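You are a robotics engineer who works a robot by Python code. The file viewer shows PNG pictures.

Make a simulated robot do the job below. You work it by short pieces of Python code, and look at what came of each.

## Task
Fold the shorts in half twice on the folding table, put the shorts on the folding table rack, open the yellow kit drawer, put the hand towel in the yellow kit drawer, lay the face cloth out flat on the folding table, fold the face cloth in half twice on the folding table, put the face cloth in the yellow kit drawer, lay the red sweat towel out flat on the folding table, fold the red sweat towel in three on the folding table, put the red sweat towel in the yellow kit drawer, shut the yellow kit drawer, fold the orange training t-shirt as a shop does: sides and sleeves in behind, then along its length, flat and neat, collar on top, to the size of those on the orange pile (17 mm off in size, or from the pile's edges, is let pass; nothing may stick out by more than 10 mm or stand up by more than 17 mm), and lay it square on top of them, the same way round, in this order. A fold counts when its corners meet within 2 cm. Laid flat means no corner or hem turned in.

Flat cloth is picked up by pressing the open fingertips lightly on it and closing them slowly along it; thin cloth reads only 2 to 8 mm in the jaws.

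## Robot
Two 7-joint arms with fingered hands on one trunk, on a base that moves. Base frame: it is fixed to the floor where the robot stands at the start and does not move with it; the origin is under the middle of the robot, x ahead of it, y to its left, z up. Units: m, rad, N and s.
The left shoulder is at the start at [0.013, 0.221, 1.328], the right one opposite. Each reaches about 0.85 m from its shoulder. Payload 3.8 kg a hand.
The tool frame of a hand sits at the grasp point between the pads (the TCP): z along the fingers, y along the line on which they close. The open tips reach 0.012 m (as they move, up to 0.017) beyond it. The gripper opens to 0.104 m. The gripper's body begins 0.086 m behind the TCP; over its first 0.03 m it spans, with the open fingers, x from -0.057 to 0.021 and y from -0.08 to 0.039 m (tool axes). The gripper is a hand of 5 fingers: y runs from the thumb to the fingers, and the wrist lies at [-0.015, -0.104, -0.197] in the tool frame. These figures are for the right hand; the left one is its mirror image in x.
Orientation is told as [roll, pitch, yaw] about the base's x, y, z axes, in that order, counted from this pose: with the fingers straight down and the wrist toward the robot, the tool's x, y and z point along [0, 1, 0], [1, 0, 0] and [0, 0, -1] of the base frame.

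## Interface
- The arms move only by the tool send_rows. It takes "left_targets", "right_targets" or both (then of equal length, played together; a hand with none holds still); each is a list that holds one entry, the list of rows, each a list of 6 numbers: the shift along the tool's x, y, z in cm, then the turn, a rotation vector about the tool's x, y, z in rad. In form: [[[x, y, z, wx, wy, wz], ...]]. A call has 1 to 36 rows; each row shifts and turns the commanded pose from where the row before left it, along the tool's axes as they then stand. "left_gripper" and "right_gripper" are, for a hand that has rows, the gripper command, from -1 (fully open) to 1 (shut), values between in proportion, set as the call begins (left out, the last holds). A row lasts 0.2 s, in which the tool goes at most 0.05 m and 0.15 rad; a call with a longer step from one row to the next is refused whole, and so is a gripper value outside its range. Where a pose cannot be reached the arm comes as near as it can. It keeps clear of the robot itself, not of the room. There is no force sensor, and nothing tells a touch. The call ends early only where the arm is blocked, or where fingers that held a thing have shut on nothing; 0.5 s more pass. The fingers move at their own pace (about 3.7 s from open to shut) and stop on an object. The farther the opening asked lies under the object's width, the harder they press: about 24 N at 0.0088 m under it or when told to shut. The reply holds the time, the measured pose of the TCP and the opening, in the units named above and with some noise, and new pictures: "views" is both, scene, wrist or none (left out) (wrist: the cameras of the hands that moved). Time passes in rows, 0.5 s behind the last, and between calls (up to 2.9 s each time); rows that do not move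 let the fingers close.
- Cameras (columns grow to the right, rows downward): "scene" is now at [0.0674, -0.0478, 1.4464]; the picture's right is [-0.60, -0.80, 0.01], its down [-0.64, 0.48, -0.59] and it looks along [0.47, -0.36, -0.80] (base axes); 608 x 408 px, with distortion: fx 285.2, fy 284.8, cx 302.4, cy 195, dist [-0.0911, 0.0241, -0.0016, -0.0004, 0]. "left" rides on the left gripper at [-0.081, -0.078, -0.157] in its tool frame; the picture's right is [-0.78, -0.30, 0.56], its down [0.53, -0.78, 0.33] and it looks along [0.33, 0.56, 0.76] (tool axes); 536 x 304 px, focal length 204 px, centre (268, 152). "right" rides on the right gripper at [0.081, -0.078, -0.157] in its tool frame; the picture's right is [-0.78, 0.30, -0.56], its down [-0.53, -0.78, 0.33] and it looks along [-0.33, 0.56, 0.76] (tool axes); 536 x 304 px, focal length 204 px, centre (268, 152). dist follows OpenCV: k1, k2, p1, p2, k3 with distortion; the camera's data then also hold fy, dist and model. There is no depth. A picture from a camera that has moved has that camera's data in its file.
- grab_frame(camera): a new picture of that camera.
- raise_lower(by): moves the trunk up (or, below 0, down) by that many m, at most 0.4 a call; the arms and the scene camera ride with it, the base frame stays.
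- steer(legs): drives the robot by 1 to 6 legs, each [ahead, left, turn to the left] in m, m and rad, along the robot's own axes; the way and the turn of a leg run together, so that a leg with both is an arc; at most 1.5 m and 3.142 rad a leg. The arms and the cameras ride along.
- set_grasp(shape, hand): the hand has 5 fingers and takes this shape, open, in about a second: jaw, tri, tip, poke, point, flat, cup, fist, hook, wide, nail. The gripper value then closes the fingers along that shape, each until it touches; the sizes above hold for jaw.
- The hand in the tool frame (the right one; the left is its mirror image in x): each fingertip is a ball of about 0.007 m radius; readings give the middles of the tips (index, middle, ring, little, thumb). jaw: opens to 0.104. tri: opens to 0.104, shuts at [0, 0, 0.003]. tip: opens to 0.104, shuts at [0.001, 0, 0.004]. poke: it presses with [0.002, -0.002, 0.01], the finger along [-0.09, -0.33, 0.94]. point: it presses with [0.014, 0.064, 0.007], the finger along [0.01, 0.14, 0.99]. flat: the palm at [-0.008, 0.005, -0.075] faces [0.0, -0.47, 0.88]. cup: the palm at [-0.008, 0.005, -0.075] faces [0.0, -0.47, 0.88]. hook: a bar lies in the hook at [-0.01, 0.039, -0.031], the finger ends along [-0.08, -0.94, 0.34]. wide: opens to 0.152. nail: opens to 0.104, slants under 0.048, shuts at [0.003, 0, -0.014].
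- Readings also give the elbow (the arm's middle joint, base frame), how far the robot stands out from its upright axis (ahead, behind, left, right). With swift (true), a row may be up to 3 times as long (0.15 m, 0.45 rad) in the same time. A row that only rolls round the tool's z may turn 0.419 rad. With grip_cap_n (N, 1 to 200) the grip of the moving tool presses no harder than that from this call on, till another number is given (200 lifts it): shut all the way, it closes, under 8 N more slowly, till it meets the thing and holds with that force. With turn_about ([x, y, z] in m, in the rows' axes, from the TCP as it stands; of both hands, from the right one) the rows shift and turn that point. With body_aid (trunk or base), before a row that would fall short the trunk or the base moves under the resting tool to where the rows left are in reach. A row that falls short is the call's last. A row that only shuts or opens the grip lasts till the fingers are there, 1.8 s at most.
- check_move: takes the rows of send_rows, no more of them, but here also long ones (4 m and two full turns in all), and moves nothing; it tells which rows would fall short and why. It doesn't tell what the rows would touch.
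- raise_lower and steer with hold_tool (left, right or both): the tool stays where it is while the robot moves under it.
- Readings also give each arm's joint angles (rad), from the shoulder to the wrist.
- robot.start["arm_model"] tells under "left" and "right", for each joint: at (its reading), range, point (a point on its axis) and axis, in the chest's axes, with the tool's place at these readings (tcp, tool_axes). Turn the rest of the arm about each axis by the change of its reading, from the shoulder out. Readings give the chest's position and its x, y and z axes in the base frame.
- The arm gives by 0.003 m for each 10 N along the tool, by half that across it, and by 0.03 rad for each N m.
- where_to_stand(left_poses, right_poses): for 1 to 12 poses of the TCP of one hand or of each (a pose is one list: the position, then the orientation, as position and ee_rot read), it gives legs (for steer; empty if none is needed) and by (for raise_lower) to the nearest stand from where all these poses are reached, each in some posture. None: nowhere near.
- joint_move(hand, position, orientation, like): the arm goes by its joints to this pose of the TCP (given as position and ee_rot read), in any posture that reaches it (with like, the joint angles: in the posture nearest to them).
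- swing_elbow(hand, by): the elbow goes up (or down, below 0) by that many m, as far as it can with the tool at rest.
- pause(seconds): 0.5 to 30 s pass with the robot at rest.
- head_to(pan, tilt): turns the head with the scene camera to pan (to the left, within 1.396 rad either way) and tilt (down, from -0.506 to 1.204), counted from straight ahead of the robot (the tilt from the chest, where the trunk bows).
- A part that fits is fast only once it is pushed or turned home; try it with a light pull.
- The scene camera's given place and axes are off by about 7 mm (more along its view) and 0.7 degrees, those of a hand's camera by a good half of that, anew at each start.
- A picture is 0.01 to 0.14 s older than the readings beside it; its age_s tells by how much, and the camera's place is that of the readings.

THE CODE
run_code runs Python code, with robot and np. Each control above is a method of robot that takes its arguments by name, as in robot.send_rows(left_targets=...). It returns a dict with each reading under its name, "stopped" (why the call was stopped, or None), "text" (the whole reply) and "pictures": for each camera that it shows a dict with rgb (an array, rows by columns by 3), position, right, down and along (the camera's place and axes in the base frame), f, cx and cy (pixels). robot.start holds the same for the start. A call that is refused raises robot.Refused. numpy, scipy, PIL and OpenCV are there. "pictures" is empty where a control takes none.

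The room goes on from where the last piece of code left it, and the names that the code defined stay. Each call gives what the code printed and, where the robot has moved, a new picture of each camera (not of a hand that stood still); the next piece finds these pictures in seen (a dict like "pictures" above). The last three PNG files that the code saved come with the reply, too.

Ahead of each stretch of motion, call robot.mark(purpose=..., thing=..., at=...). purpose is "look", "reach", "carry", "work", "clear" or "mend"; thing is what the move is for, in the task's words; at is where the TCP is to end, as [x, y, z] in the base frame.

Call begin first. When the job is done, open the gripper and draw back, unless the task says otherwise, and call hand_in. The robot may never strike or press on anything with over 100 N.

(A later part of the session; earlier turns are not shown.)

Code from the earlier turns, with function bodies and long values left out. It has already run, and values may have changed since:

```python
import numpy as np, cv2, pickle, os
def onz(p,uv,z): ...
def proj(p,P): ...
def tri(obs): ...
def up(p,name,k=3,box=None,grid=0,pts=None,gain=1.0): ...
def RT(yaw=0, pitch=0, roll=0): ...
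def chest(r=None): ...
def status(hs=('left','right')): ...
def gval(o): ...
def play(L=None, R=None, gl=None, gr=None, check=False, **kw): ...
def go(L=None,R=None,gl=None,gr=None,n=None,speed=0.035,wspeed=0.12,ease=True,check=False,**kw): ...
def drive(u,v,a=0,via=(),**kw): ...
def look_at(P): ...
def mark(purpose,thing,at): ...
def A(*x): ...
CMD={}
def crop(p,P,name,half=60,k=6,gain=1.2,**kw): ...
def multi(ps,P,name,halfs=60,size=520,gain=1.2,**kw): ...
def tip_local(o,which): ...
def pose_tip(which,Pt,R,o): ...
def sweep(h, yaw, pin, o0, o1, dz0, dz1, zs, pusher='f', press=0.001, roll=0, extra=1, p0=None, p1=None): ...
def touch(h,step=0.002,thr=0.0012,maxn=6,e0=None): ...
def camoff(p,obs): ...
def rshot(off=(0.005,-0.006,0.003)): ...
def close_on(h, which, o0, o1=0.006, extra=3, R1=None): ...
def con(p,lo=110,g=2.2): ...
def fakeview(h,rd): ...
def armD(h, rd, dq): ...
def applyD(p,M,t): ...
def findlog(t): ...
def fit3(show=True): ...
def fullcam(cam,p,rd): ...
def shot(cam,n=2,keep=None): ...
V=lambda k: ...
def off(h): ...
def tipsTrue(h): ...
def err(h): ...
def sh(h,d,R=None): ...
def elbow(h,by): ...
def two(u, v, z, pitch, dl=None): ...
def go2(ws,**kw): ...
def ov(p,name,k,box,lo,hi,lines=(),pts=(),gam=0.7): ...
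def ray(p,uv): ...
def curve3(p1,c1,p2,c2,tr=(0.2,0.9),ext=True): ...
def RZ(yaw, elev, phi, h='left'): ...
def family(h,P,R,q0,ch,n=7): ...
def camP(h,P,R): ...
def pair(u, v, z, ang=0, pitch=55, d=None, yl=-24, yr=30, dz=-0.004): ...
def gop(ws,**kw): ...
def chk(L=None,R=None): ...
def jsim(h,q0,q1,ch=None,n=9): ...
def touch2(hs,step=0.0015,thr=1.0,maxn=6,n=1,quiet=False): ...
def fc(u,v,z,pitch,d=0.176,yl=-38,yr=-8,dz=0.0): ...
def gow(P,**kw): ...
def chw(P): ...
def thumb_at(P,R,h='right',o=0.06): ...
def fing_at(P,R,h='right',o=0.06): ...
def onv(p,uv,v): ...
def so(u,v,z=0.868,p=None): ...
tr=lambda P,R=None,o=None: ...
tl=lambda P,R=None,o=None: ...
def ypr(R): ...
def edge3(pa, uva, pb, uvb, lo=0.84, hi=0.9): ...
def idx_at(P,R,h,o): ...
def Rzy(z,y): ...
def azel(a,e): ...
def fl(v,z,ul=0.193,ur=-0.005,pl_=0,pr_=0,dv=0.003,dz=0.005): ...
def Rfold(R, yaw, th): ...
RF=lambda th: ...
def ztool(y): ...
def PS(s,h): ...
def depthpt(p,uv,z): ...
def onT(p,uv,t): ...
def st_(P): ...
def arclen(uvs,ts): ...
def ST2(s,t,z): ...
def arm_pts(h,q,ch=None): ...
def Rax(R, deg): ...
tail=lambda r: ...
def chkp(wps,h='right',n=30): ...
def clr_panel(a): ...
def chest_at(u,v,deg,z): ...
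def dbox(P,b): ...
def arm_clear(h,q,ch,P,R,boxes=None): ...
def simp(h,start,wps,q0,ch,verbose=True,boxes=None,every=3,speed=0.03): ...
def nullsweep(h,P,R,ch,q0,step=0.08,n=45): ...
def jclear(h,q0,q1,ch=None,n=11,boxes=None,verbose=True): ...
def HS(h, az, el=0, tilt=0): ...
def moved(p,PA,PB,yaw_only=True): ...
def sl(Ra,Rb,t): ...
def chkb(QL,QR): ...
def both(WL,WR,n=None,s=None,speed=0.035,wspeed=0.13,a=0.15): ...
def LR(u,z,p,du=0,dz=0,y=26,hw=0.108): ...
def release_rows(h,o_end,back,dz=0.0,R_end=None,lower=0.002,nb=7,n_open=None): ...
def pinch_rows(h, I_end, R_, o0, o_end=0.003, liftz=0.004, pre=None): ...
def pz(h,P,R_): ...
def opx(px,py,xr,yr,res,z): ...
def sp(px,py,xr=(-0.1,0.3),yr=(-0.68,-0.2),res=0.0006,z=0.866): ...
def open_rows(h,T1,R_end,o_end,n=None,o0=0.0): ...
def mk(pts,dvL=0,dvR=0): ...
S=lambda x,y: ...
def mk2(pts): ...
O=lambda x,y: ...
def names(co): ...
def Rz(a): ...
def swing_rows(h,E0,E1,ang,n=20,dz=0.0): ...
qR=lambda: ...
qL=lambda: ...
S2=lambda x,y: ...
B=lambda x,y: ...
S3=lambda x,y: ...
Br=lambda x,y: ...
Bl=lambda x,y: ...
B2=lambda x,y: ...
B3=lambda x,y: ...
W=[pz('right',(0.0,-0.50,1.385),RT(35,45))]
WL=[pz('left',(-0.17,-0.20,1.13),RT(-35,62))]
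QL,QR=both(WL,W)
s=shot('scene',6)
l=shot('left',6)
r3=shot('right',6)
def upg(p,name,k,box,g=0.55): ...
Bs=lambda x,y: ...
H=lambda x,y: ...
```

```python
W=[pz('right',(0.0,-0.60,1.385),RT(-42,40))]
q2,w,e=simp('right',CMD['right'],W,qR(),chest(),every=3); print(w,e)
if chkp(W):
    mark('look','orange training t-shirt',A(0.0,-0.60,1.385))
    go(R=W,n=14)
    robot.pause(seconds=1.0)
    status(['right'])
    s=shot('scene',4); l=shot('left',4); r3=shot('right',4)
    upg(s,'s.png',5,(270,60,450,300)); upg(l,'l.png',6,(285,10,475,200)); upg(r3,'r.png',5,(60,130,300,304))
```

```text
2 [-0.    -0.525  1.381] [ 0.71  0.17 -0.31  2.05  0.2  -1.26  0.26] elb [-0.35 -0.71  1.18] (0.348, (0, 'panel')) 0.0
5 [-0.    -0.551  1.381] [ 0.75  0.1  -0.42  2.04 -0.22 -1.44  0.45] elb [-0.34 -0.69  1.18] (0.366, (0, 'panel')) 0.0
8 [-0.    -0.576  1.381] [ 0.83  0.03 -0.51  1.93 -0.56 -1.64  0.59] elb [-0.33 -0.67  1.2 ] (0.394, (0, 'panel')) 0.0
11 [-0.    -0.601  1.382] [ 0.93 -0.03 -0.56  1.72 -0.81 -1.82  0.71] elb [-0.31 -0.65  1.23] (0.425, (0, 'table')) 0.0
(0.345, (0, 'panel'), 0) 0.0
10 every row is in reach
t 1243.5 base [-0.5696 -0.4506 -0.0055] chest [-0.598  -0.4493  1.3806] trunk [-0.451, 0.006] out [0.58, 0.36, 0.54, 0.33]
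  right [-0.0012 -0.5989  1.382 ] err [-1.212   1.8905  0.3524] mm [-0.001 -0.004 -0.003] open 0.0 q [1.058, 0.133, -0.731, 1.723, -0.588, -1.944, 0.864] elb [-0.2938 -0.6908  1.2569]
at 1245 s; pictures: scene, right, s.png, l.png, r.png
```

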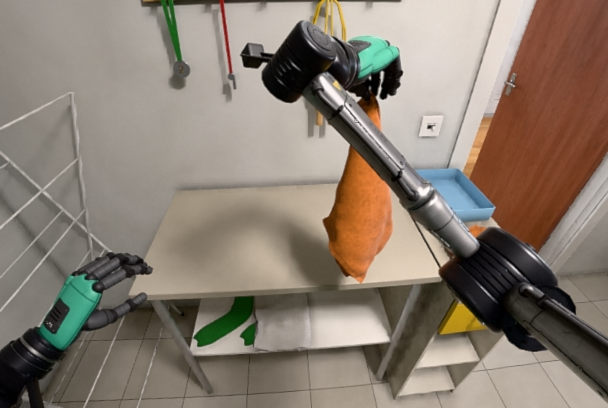

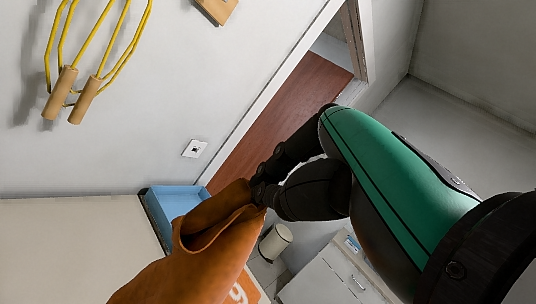

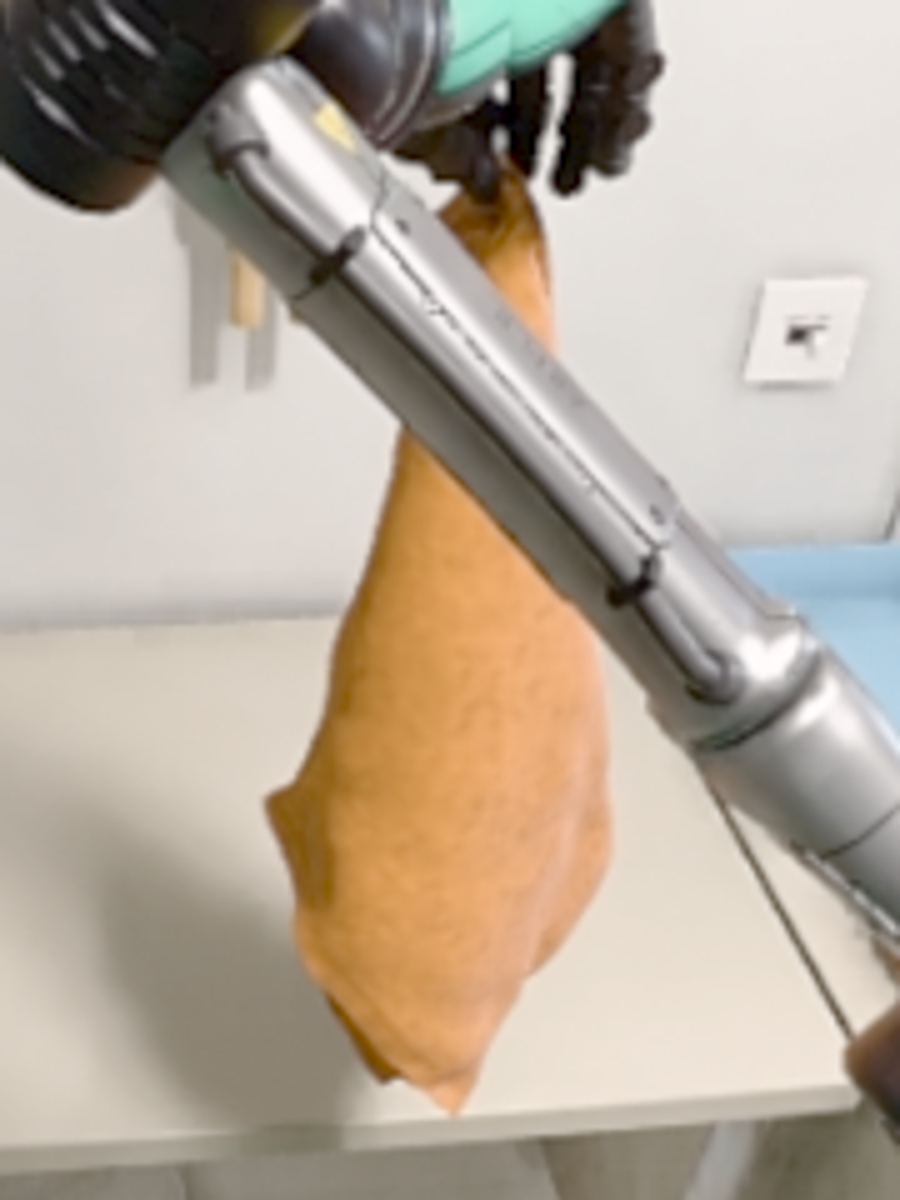

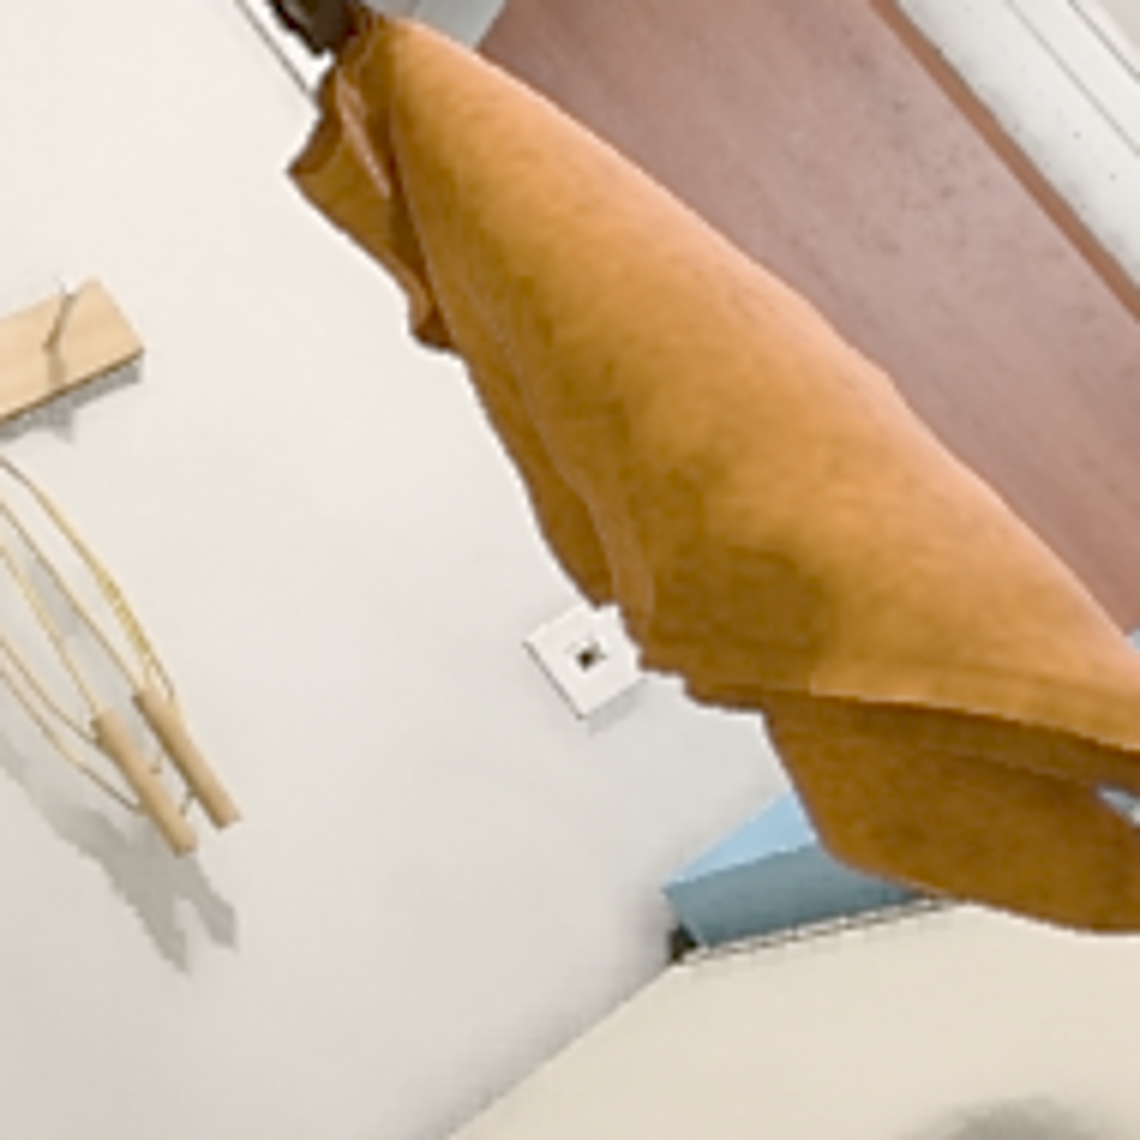

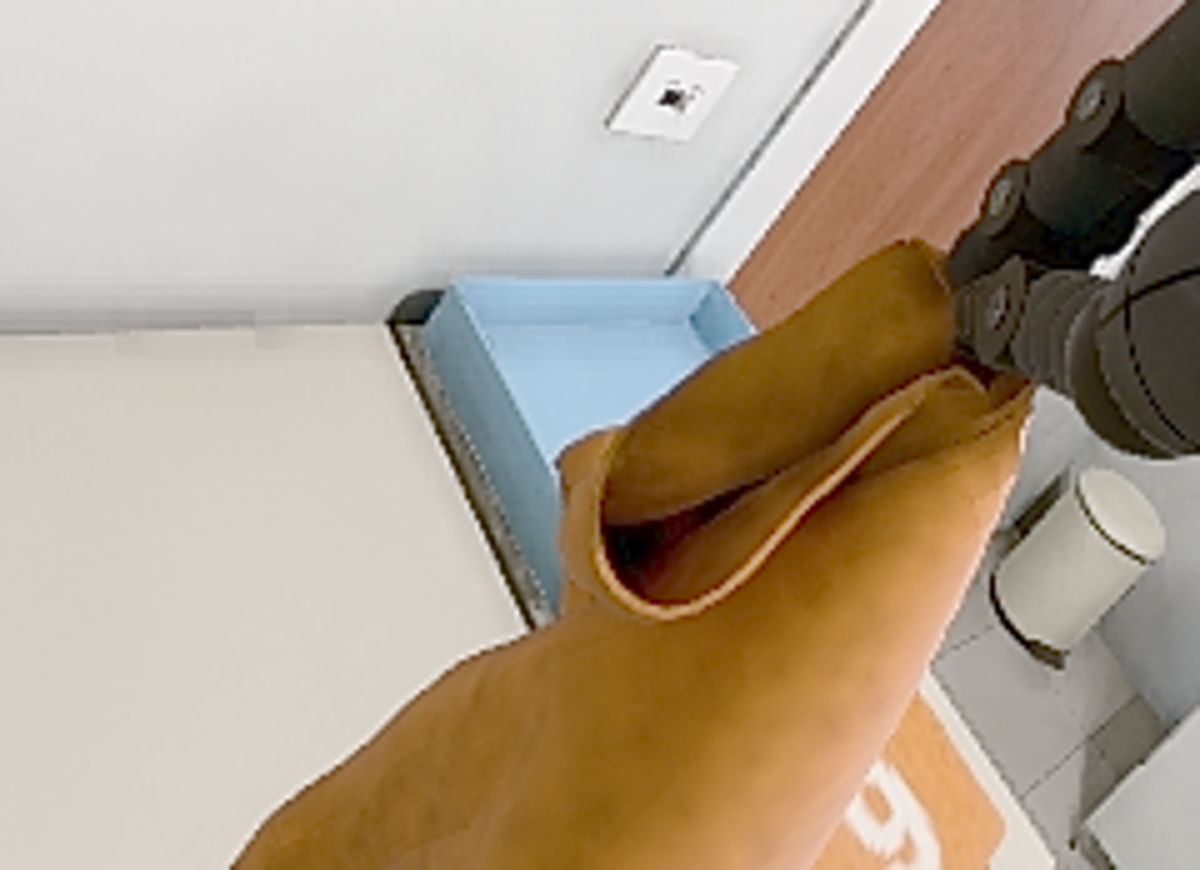

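```python
s=shot('scene',6); l=shot('left',6)
upg(l,'l.png',7,(355,70,536,200),0.6); upg(s,'s.png',10,(310,190,400,295),0.7)
Bs=lambda x,y:(270+x/5,60+y/5); Bl=lambda x,y:(285+x/6,10+y/6)
def epi(pa,uv,pb,zs):
    return [(round(z,2),np.round(onz(pa,uv,z),3)[:2],np.round(proj(pb,onz(pa,uv,z)),0)) for z in zs]
for uv in ((265,800),(297,950),(390,1080),(455,1115),(608,840)):
    print(uv,epi(s,Bs(*uv),l,(0.94,0.98,1.02,1.06,1.10)))
```

```text
(265, 800) [(0.94, array([ 0.184, -0.564]), array([387., 186.])), (0.98, array([ 0.139, -0.556]), array([388., 174.])), (1.02, array([ 0.095, -0.549]), array([389., 160.])), (1.06, array([ 0.05 , -0.542]), array([391., 143.])), (1.1, array([ 0.005, -0.535]), array([392., 123.]))]
(297, 950) [(0.94, array([ 0.058, -0.565]), array([426., 182.])), (0.98, array([ 0.022, -0.558]), array([427., 166.])), (1.02, array([-0.014, -0.551]), array([428., 148.])), (1.06, array([-0.05 , -0.543]), array([430., 127.])), (1.1, array([-0.086, -0.536]), array([432., 103.]))]
(390, 1080) [(0.94, array([-0.034, -0.6  ]), array([478., 168.])), (0.98, array([-0.063, -0.59 ]), array([479., 149.])), (1.02, array([-0.093, -0.58 ]), array([481., 128.])), (1.06, array([-0.123, -0.571]), array([483., 103.])), (1.1, array([-0.153, -0.561]), array([485.,  74.]))]
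(455, 1115) [(0.94, array([-0.057, -0.628]), array([501., 158.])), (0.98, array([-0.086, -0.616]), array([502., 139.])), (1.02, array([-0.114, -0.605]), array([504., 117.])), (1.06, array([-0.142, -0.593]), array([505.,  91.])), (1.1, array([-0.171, -0.581]), array([507.,  61.]))]
(608, 840) [(0.94, array([ 0.13 , -0.766]), array([447., 149.])), (0.98, array([ 0.089, -0.745]), array([448., 136.])), (1.02, array([ 0.048, -0.724]), array([449., 122.])), (1.06, array([ 0.007, -0.703]), array([450., 106.])), (1.1, array([-0.033, -0.683]), array([451.,  86.]))]
at 1245 s; pictures: l.png, s.png
```

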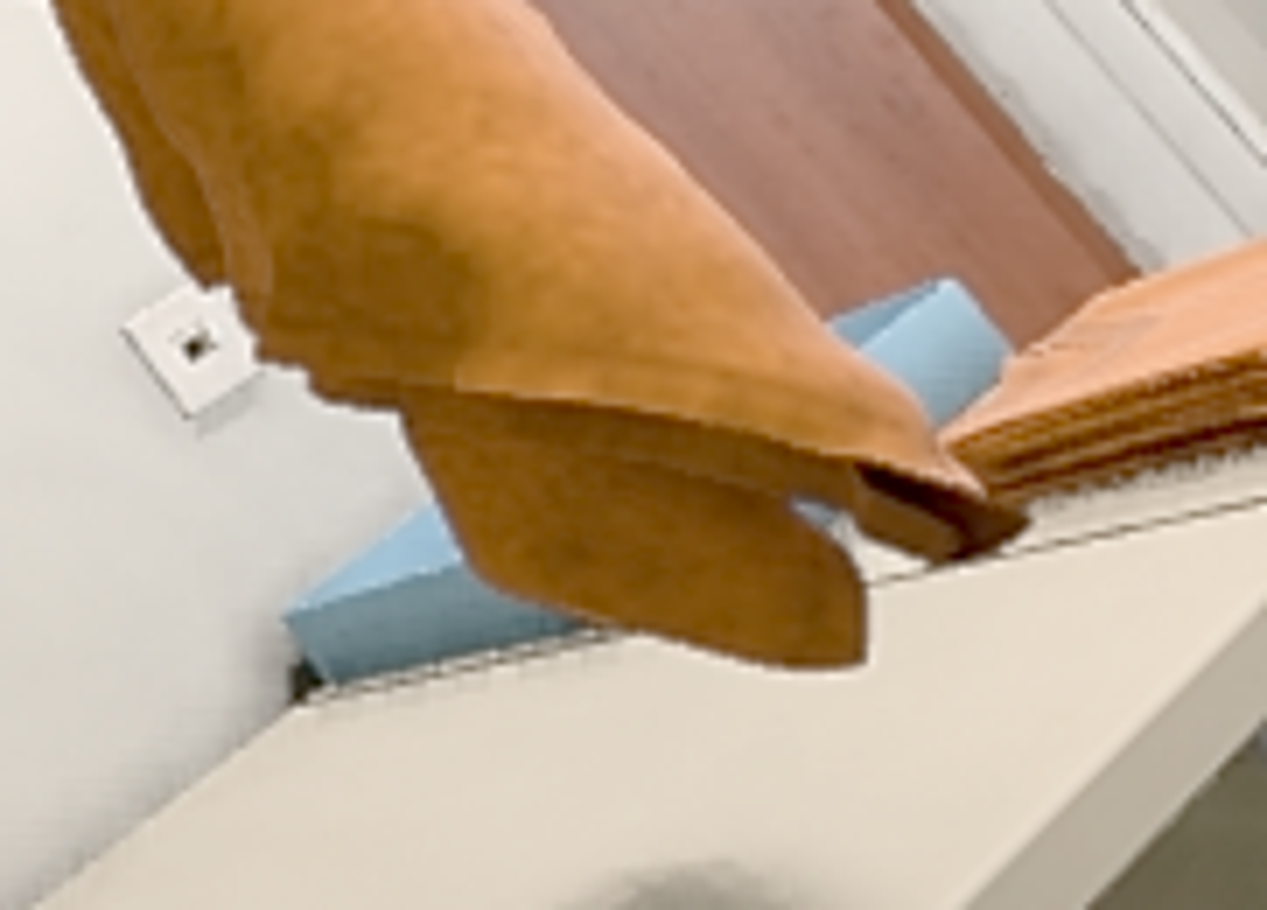

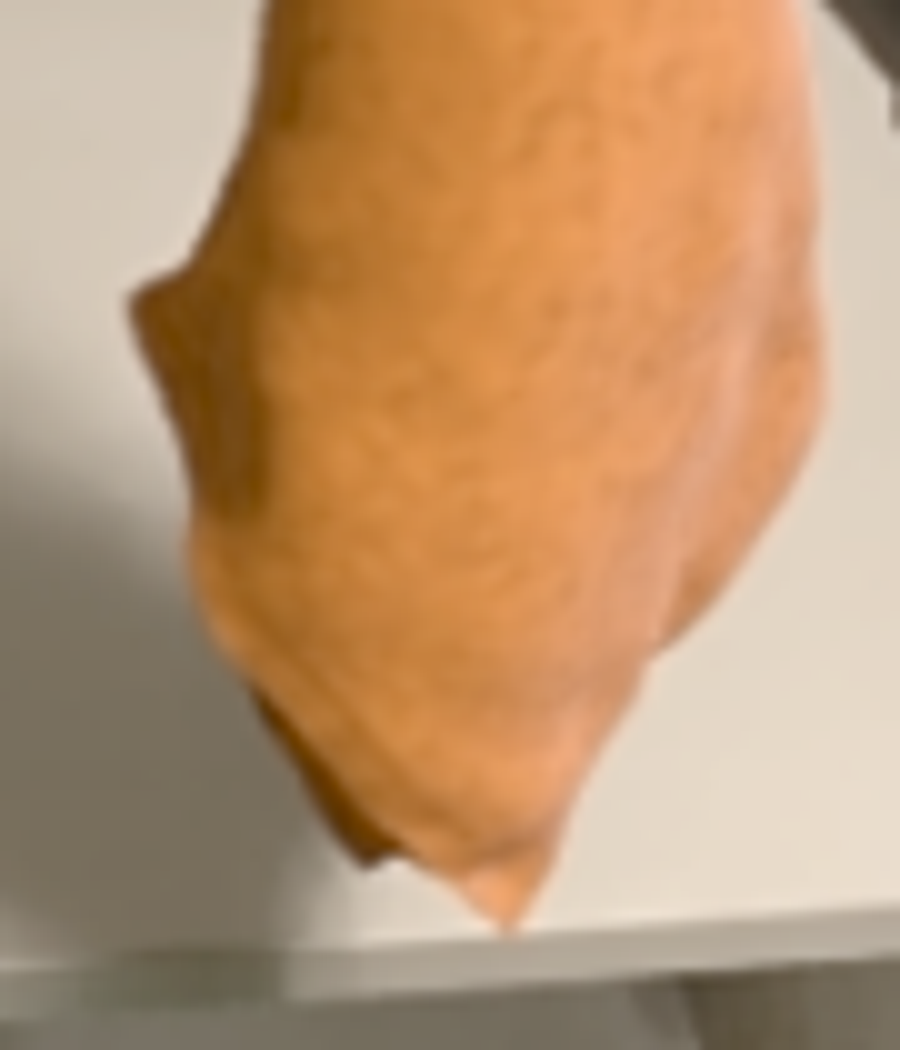

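```python
RH=HS('left',-55,0,0); print(np.round(RH,2))
WR=[pz('right',(-0.02,-0.53,1.375),RT(22,45))]
WL=[pz('left',(-0.13,-0.33,1.28),RH)]
q2,w,e=simp('left',CMD['left'],WL,qL(),chest(),every=3); print(w,e)
QL,QR=both(WL,WR)
print(len(QL)); chkb(QL,QR)
```

```text
[[ 0.    0.82  0.57]
 [ 0.    0.57 -0.82]
 [-1.    0.    0.  ]]
2 [-0.161 -0.227  1.163] [-0.7   0.93  0.17  2.17  0.43  0.37  0.73] elb [-0.64  0.01  1.23] (0.345, (4, 'table')) 0.0
5 [-0.152 -0.255  1.196] [-0.6   0.83  0.13  2.28  0.58  0.16  0.84] elb [-0.64 -0.01  1.2 ] (0.359, (4, 'table')) 0.0
8 [-0.144 -0.283  1.228] [-0.48  0.59  0.09  2.37  0.68 -0.14  0.92] elb [-0.64 -0.06  1.15] (0.375, (4, 'table')) 0.0
11 [-0.135 -0.311  1.26 ] [-0.35  0.24  0.05  2.45  0.61 -0.49  1.07] elb [-0.63 -0.16  1.1 ] (0.393, (4, 'table')) 0.0
13 [-0.129 -0.33   1.282] [-0.27  0.03  0.    2.48  0.49 -0.7   1.21] elb [-0.61 -0.22  1.09] (0.407, (4, 'table')) 0.0024
(0.336, (4, 'table'), 0) 0.0024
16
left max step 1.49 0.116
right max step 0.55 0.082
['every row is in reach']
at 1245 s; pictures: scene
```

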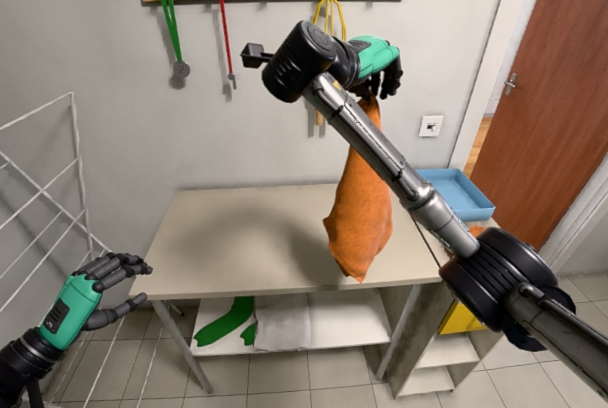

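```python
WR=[pz('right',(0.07,-0.52,1.375),RT(22,45))]
WL=[pz('left',(-0.035,-0.375,1.275),RH)]
QL,QR=both(WL,WR)
if chkb(QL,QR):
    mark('reach','orange training t-shirt',A(0.04,-0.49,1.31))
    play(L=QL,R=QR,gl=gval(0.04))
    robot.pause(seconds=1.0)
    status(['left','right'])
    s=shot('scene',4); l=shot('left',4); r3=shot('right',4)
    upg(s,'s.png',6,(210,50,390,230),0.6); upg(l,'l.png',3,(150,0,536,304),0.6); upg(r3,'r.png',5,(60,130,300,304),0.6)
```

```text
left max step 1.95 0.116
right max step 0.79 0.082
['every row is in reach']
t 1248.2 base [-0.5696 -0.4506 -0.0055] chest [-0.5981 -0.4492  1.3797] trunk [-0.451, 0.006] out [0.66, 0.36, 0.34, 0.4]
  left [-0.0353 -0.3731  1.2773] err [-1.0224  1.5844  0.6588] mm [ 0.004 -0.002  0.002] open 0.0398 q [0.063, 0.061, -0.159, 2.159, 0.253, -0.644, 1.435] elb [-0.5101 -0.2153  1.091 ]
  right [ 0.0692 -0.5188  1.3714] err [-0.6637  1.3561  0.5234] mm [-0.002 -0.     0.001] open 0.0 q [0.922, 0.41, -0.525, 1.751, 0.464, -0.925, 0.353] elb [-0.3263 -0.7745  1.235 ]
at 1250 s; pictures: scene, right, left, s.png, l.png, r.png
```

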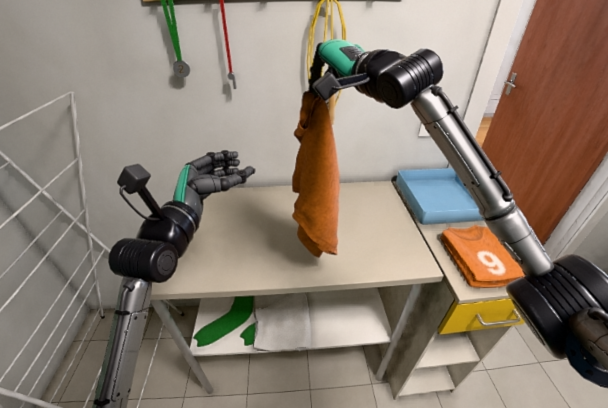

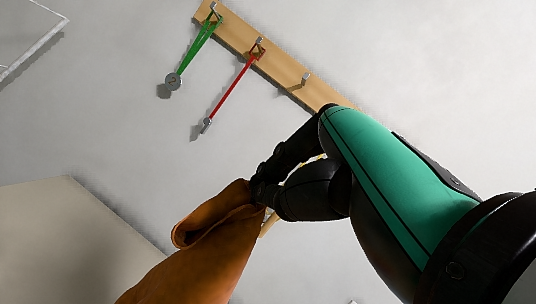

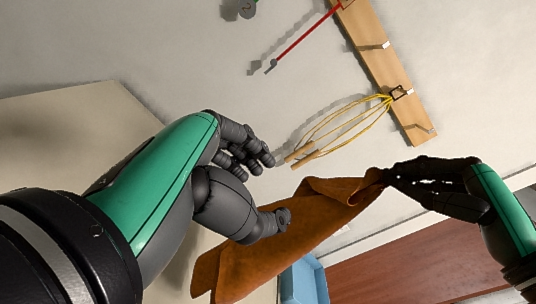

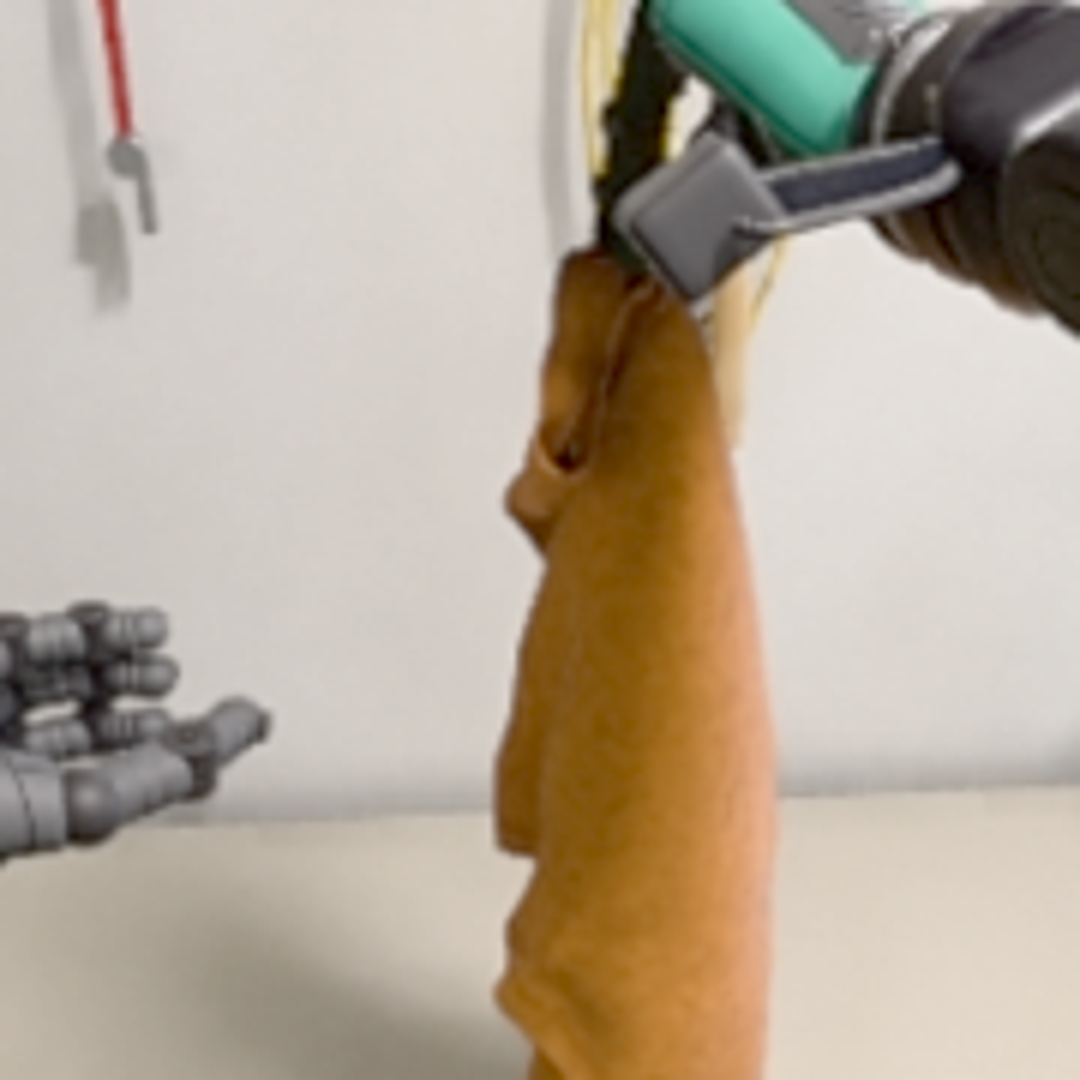

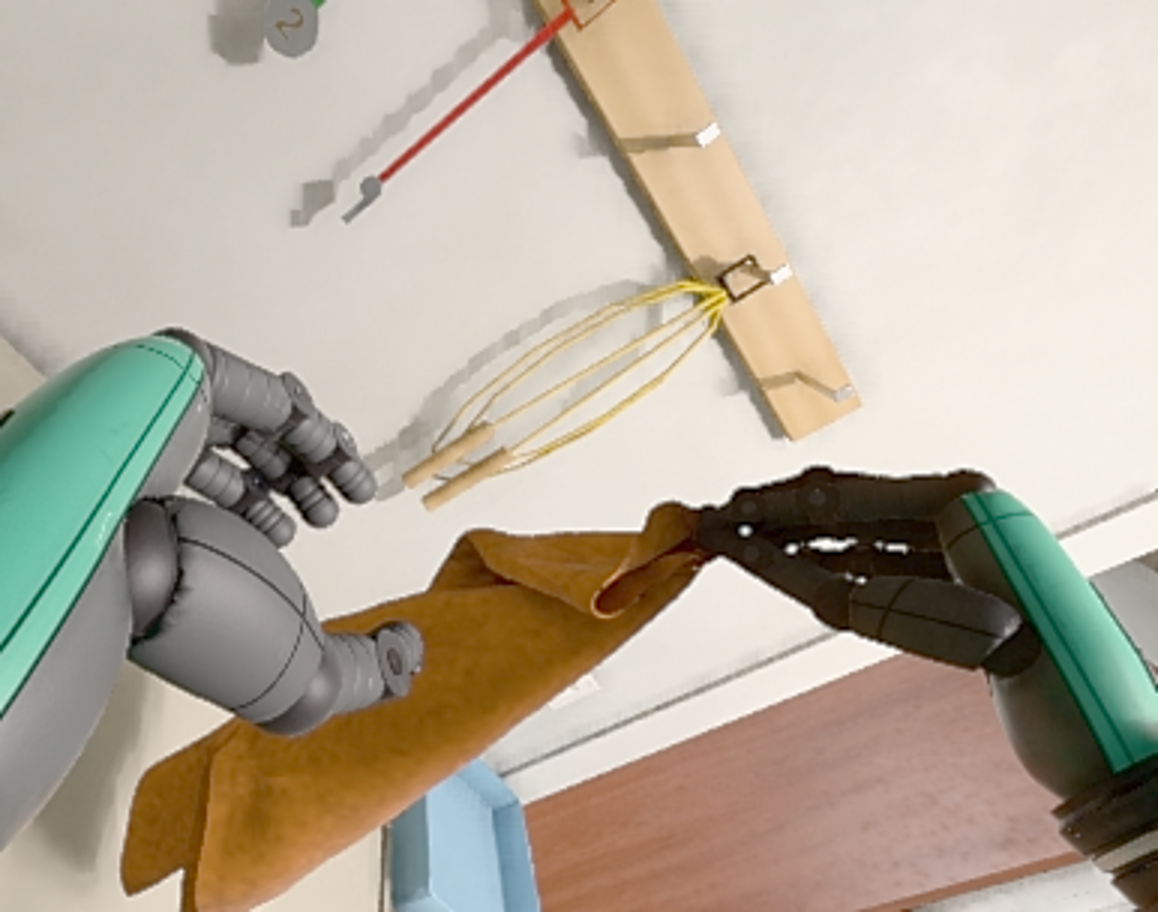

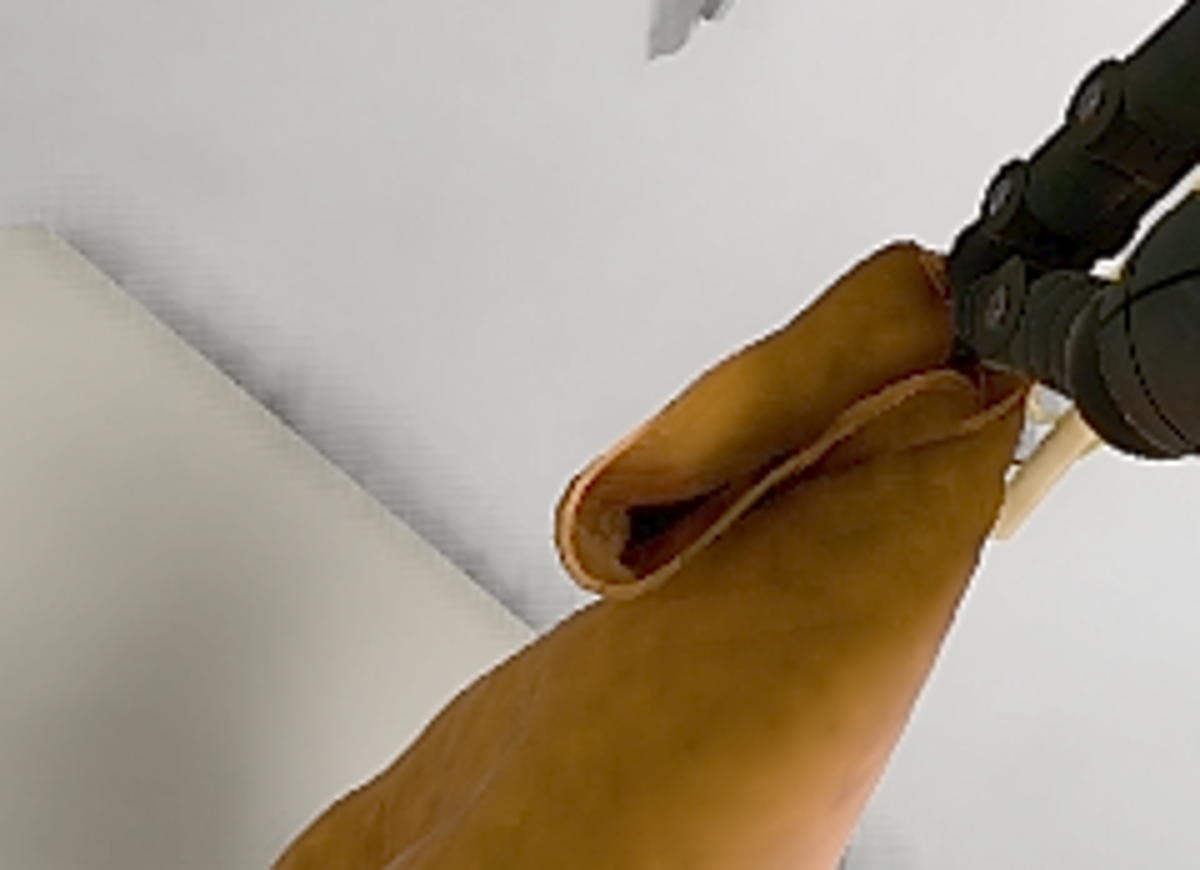

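```python
l=shot('left',8); s=shot('scene',6); r3=shot('right',6)
upg(l,'l.png',10,(280,155,400,235),0.55)
Bl=lambda x,y:(150+x/3,y/3); Bs=lambda x,y:(210+x/6,50+y/6); Br=lambda x,y:(60+x/5,130+y/5)
print('loop end',tri([(l,Bl(598,612)),(s,Bs(565,475)),(r3,Br(575,575))]))
print('c1',tri([(l,Bl(466,535)),(s,Bs(505,500))]))
print('top',tri([(l,Bl(668,503)),(r3,Br(900,243))]))
print('hem corner1',tri([(l,Bl(128,893)),(s,Bs(497,845))]))
print('c2?',tri([(l,Bl(145,772)),(s,Bs(497,845))]))
```

```text
loop end (array([ 0.0304, -0.4934,  1.3094]), [array([0.1, 0.2]), array([-0.4,  0.1]), array([0.8, 0. ])])
c1 (array([ 0.1215, -0.4787,  1.2588]), [array([ 0.6, -0.8]), array([0.2, 0.7])])
top (array([ 0.0828, -0.4982,  1.3616]), [array([ 0.6, -0.9]), array([-0.4,  1.5])])
hem corner1 (array([-0.067 , -0.435 ,  1.1925]), [array([ 50.1, -14.4]), array([-16.4,  20.1])])
c2? (array([-0.0013, -0.4416,  1.1473]), [array([32.9, -9.1]), array([-11.9,  16.6])])
at 1250 s; pictures: l.png
```

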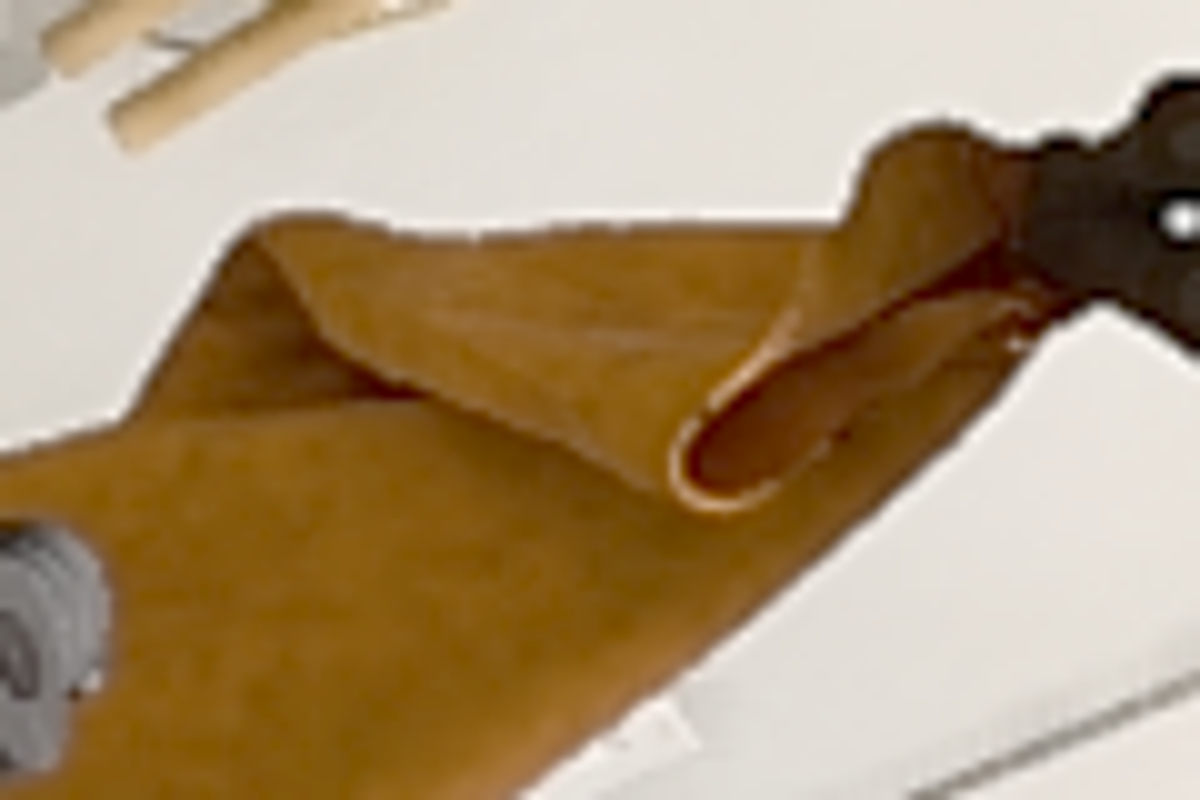

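```python
Pc=A(0.0304,-0.4934,1.3094); Ph=A(0.07,-0.52,1.375)
M=Rz(np.radians(-25)); Pc2=Ph+M@(Pc-Ph)
RH=HS('left',-36,20,18); print(np.round(RH,2),Pc2)
WR=[pz('right',Ph,RT(-3,45))]
WL=[pz('left',Pc2-0.045*RH[:,2],RH)]
q2,w,e=simp('left',CMD['left'],WL,qL(),chest(),every=3); print(w,e)
QL,QR=both(WL,WR,n=9)
if chkb(QL,QR):
    play(L=QL,R=QR,gl=gval(0.03))
    robot.pause(seconds=0.8)
    status(['left','right']); print(tipsTrue('left'))
    s=shot('scene',4); l=shot('left',6); r3=shot('right',4)
    upg(s,'s.png',6,(210,50,390,230),0.6); upg(l,'l.png',6,(220,110,420,280),0.55); upg(r3,'r.png',5,(60,130,300,304),0.6)
```

```text
[[ 0.44  0.47  0.76]
 [ 0.06  0.83 -0.55]
 [-0.89  0.29  0.34]] [ 0.0454 -0.4792  1.3094]
2 [-0.012 -0.414  1.286] [ 0.03 -0.28 -0.21  1.96 -0.14 -0.23  1.38] elb [-0.52 -0.32  1.1 ] (0.358, (4, 'table')) 0.0
5 [ 0.011 -0.454  1.295] [ 0.37  0.23 -0.75  1.69 -1.36 -0.85  2.97] elb [-0.43 -0.18  1.12] (0.308, (4, 'table')) 0.0861
(0.308, (4, 'table'), 5) 0.0861
left max step 1.22 0.079
right max step 0.01 0.057
['left hand would fall short: row 8, 9 (row 8: joint 7 at its end (1 is at the shoulder); short by 0.01 m and 0.07 rad; another posture of the arm reaches the last pose; with body_aid the robot looks for a place from which the rows are in reach)']
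at 1250 s; pictures: scene
```

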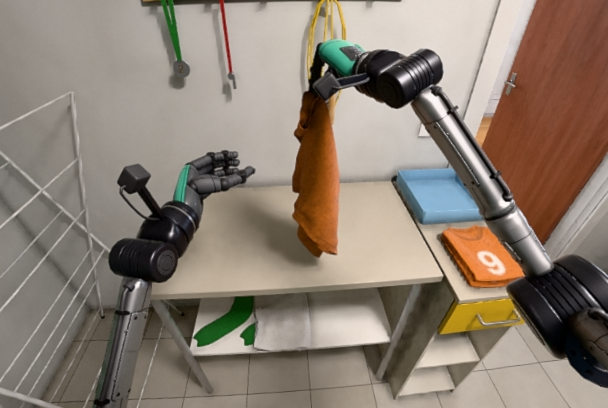

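```python
Ph2=A(0.07,-0.49,1.375); M=Rz(np.radians(-42)); Pc2=Ph2+M@(Pc-Ph)
RH=HS('left',-54,8,15); print(np.round(RH,2),Pc2,M@A(0.06,0.927,0.361))
WR=[pz('right',Ph2,RT(-20,45))]
WL=[pz('left',Pc2-0.05*RH[:,2],RH)]
q2,w,e=simp('left',CMD['left'],WL+[(Pc2+0.02*RH[:,2],RH)],qL(),chest(),every=2); print(w,e)
QL,QR=both(WL,WR,n=10)
if e<0.002 and chkb(QL,QR):
    play(L=QL,R=QR,gl=gval(0.03))
    robot.pause(seconds=0.8)
    status(['left','right']); print(tipsTrue('left'))
    s=shot('scene',4); l=shot('left',6); r3=shot('right',4)
    upg(s,'s.png',6,(210,50,390,230),0.6); upg(l,'l.png',6,(220,110,420,280),0.55); upg(r3,'r.png',5,(60,130,300,304),0.6)
```

```text
[[ 0.29  0.76  0.58]
 [ 0.04  0.6  -0.8 ]
 [-0.96  0.26  0.14]] [ 0.0584 -0.4437  1.3094] [0.6649 0.6487 0.361 ]
1 [ 0.017 -0.395  1.3  ] [ 0.22  0.03 -0.22  1.9   0.22 -0.33  1.36] elb [-0.46 -0.23  1.1 ] (0.367, (4, 'table')) 0.0
3 [ 0.055 -0.432  1.31 ] [ 0.36 -0.07 -0.24  1.69  0.16 -0.21  1.32] elb [-0.43 -0.26  1.12] (0.36, (4, 'table')) 0.0
4 [ 0.07  -0.46   1.312] [ 0.41 -0.16 -0.24  1.59  0.11 -0.18  1.3 ] elb [-0.42 -0.28  1.13] (0.359, (4, 'table')) 0.0
(0.359, (4, 'table'), 4) 0.0
left max step 0.88 0.035
right max step 0.35 0.086
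['every row is in reach']
t 1252.1 base [-0.5696 -0.4506 -0.0055] chest [-0.5975 -0.4489  1.3806] trunk [-0.451, 0.006] out [0.66, 0.36, 0.34, 0.33]
  left [ 0.0292 -0.4014  1.304 ] err [-0.001   1.7401  0.1918] mm [ 0.002  0.003 -0.003] open 0.0278 q [0.274, 0.072, -0.262, 1.82, 0.093, -0.227, 1.501] elb [-0.4504 -0.2155  1.108 ]
  right [ 0.0691 -0.4888  1.3718] err [-0.7628  1.6062  0.3157] mm [-0.001 -0.003  0.001] open 0.0 q [1.114, 0.07, -0.845, 1.531, -0.407, -1.543, 0.974] elb [-0.2883 -0.6704  1.269 ]
[[ 0.0467 -0.3924  1.3142]
 [ 0.0517 -0.3921  1.2979]
 [ 0.0541 -0.388   1.2824]
 [ 0.0533 -0.3761  1.2656]
 [ 0.0141 -0.4175  1.2975]]
at 1254 s; pictures: scene, right, left, s.png, l.png, r.png
```

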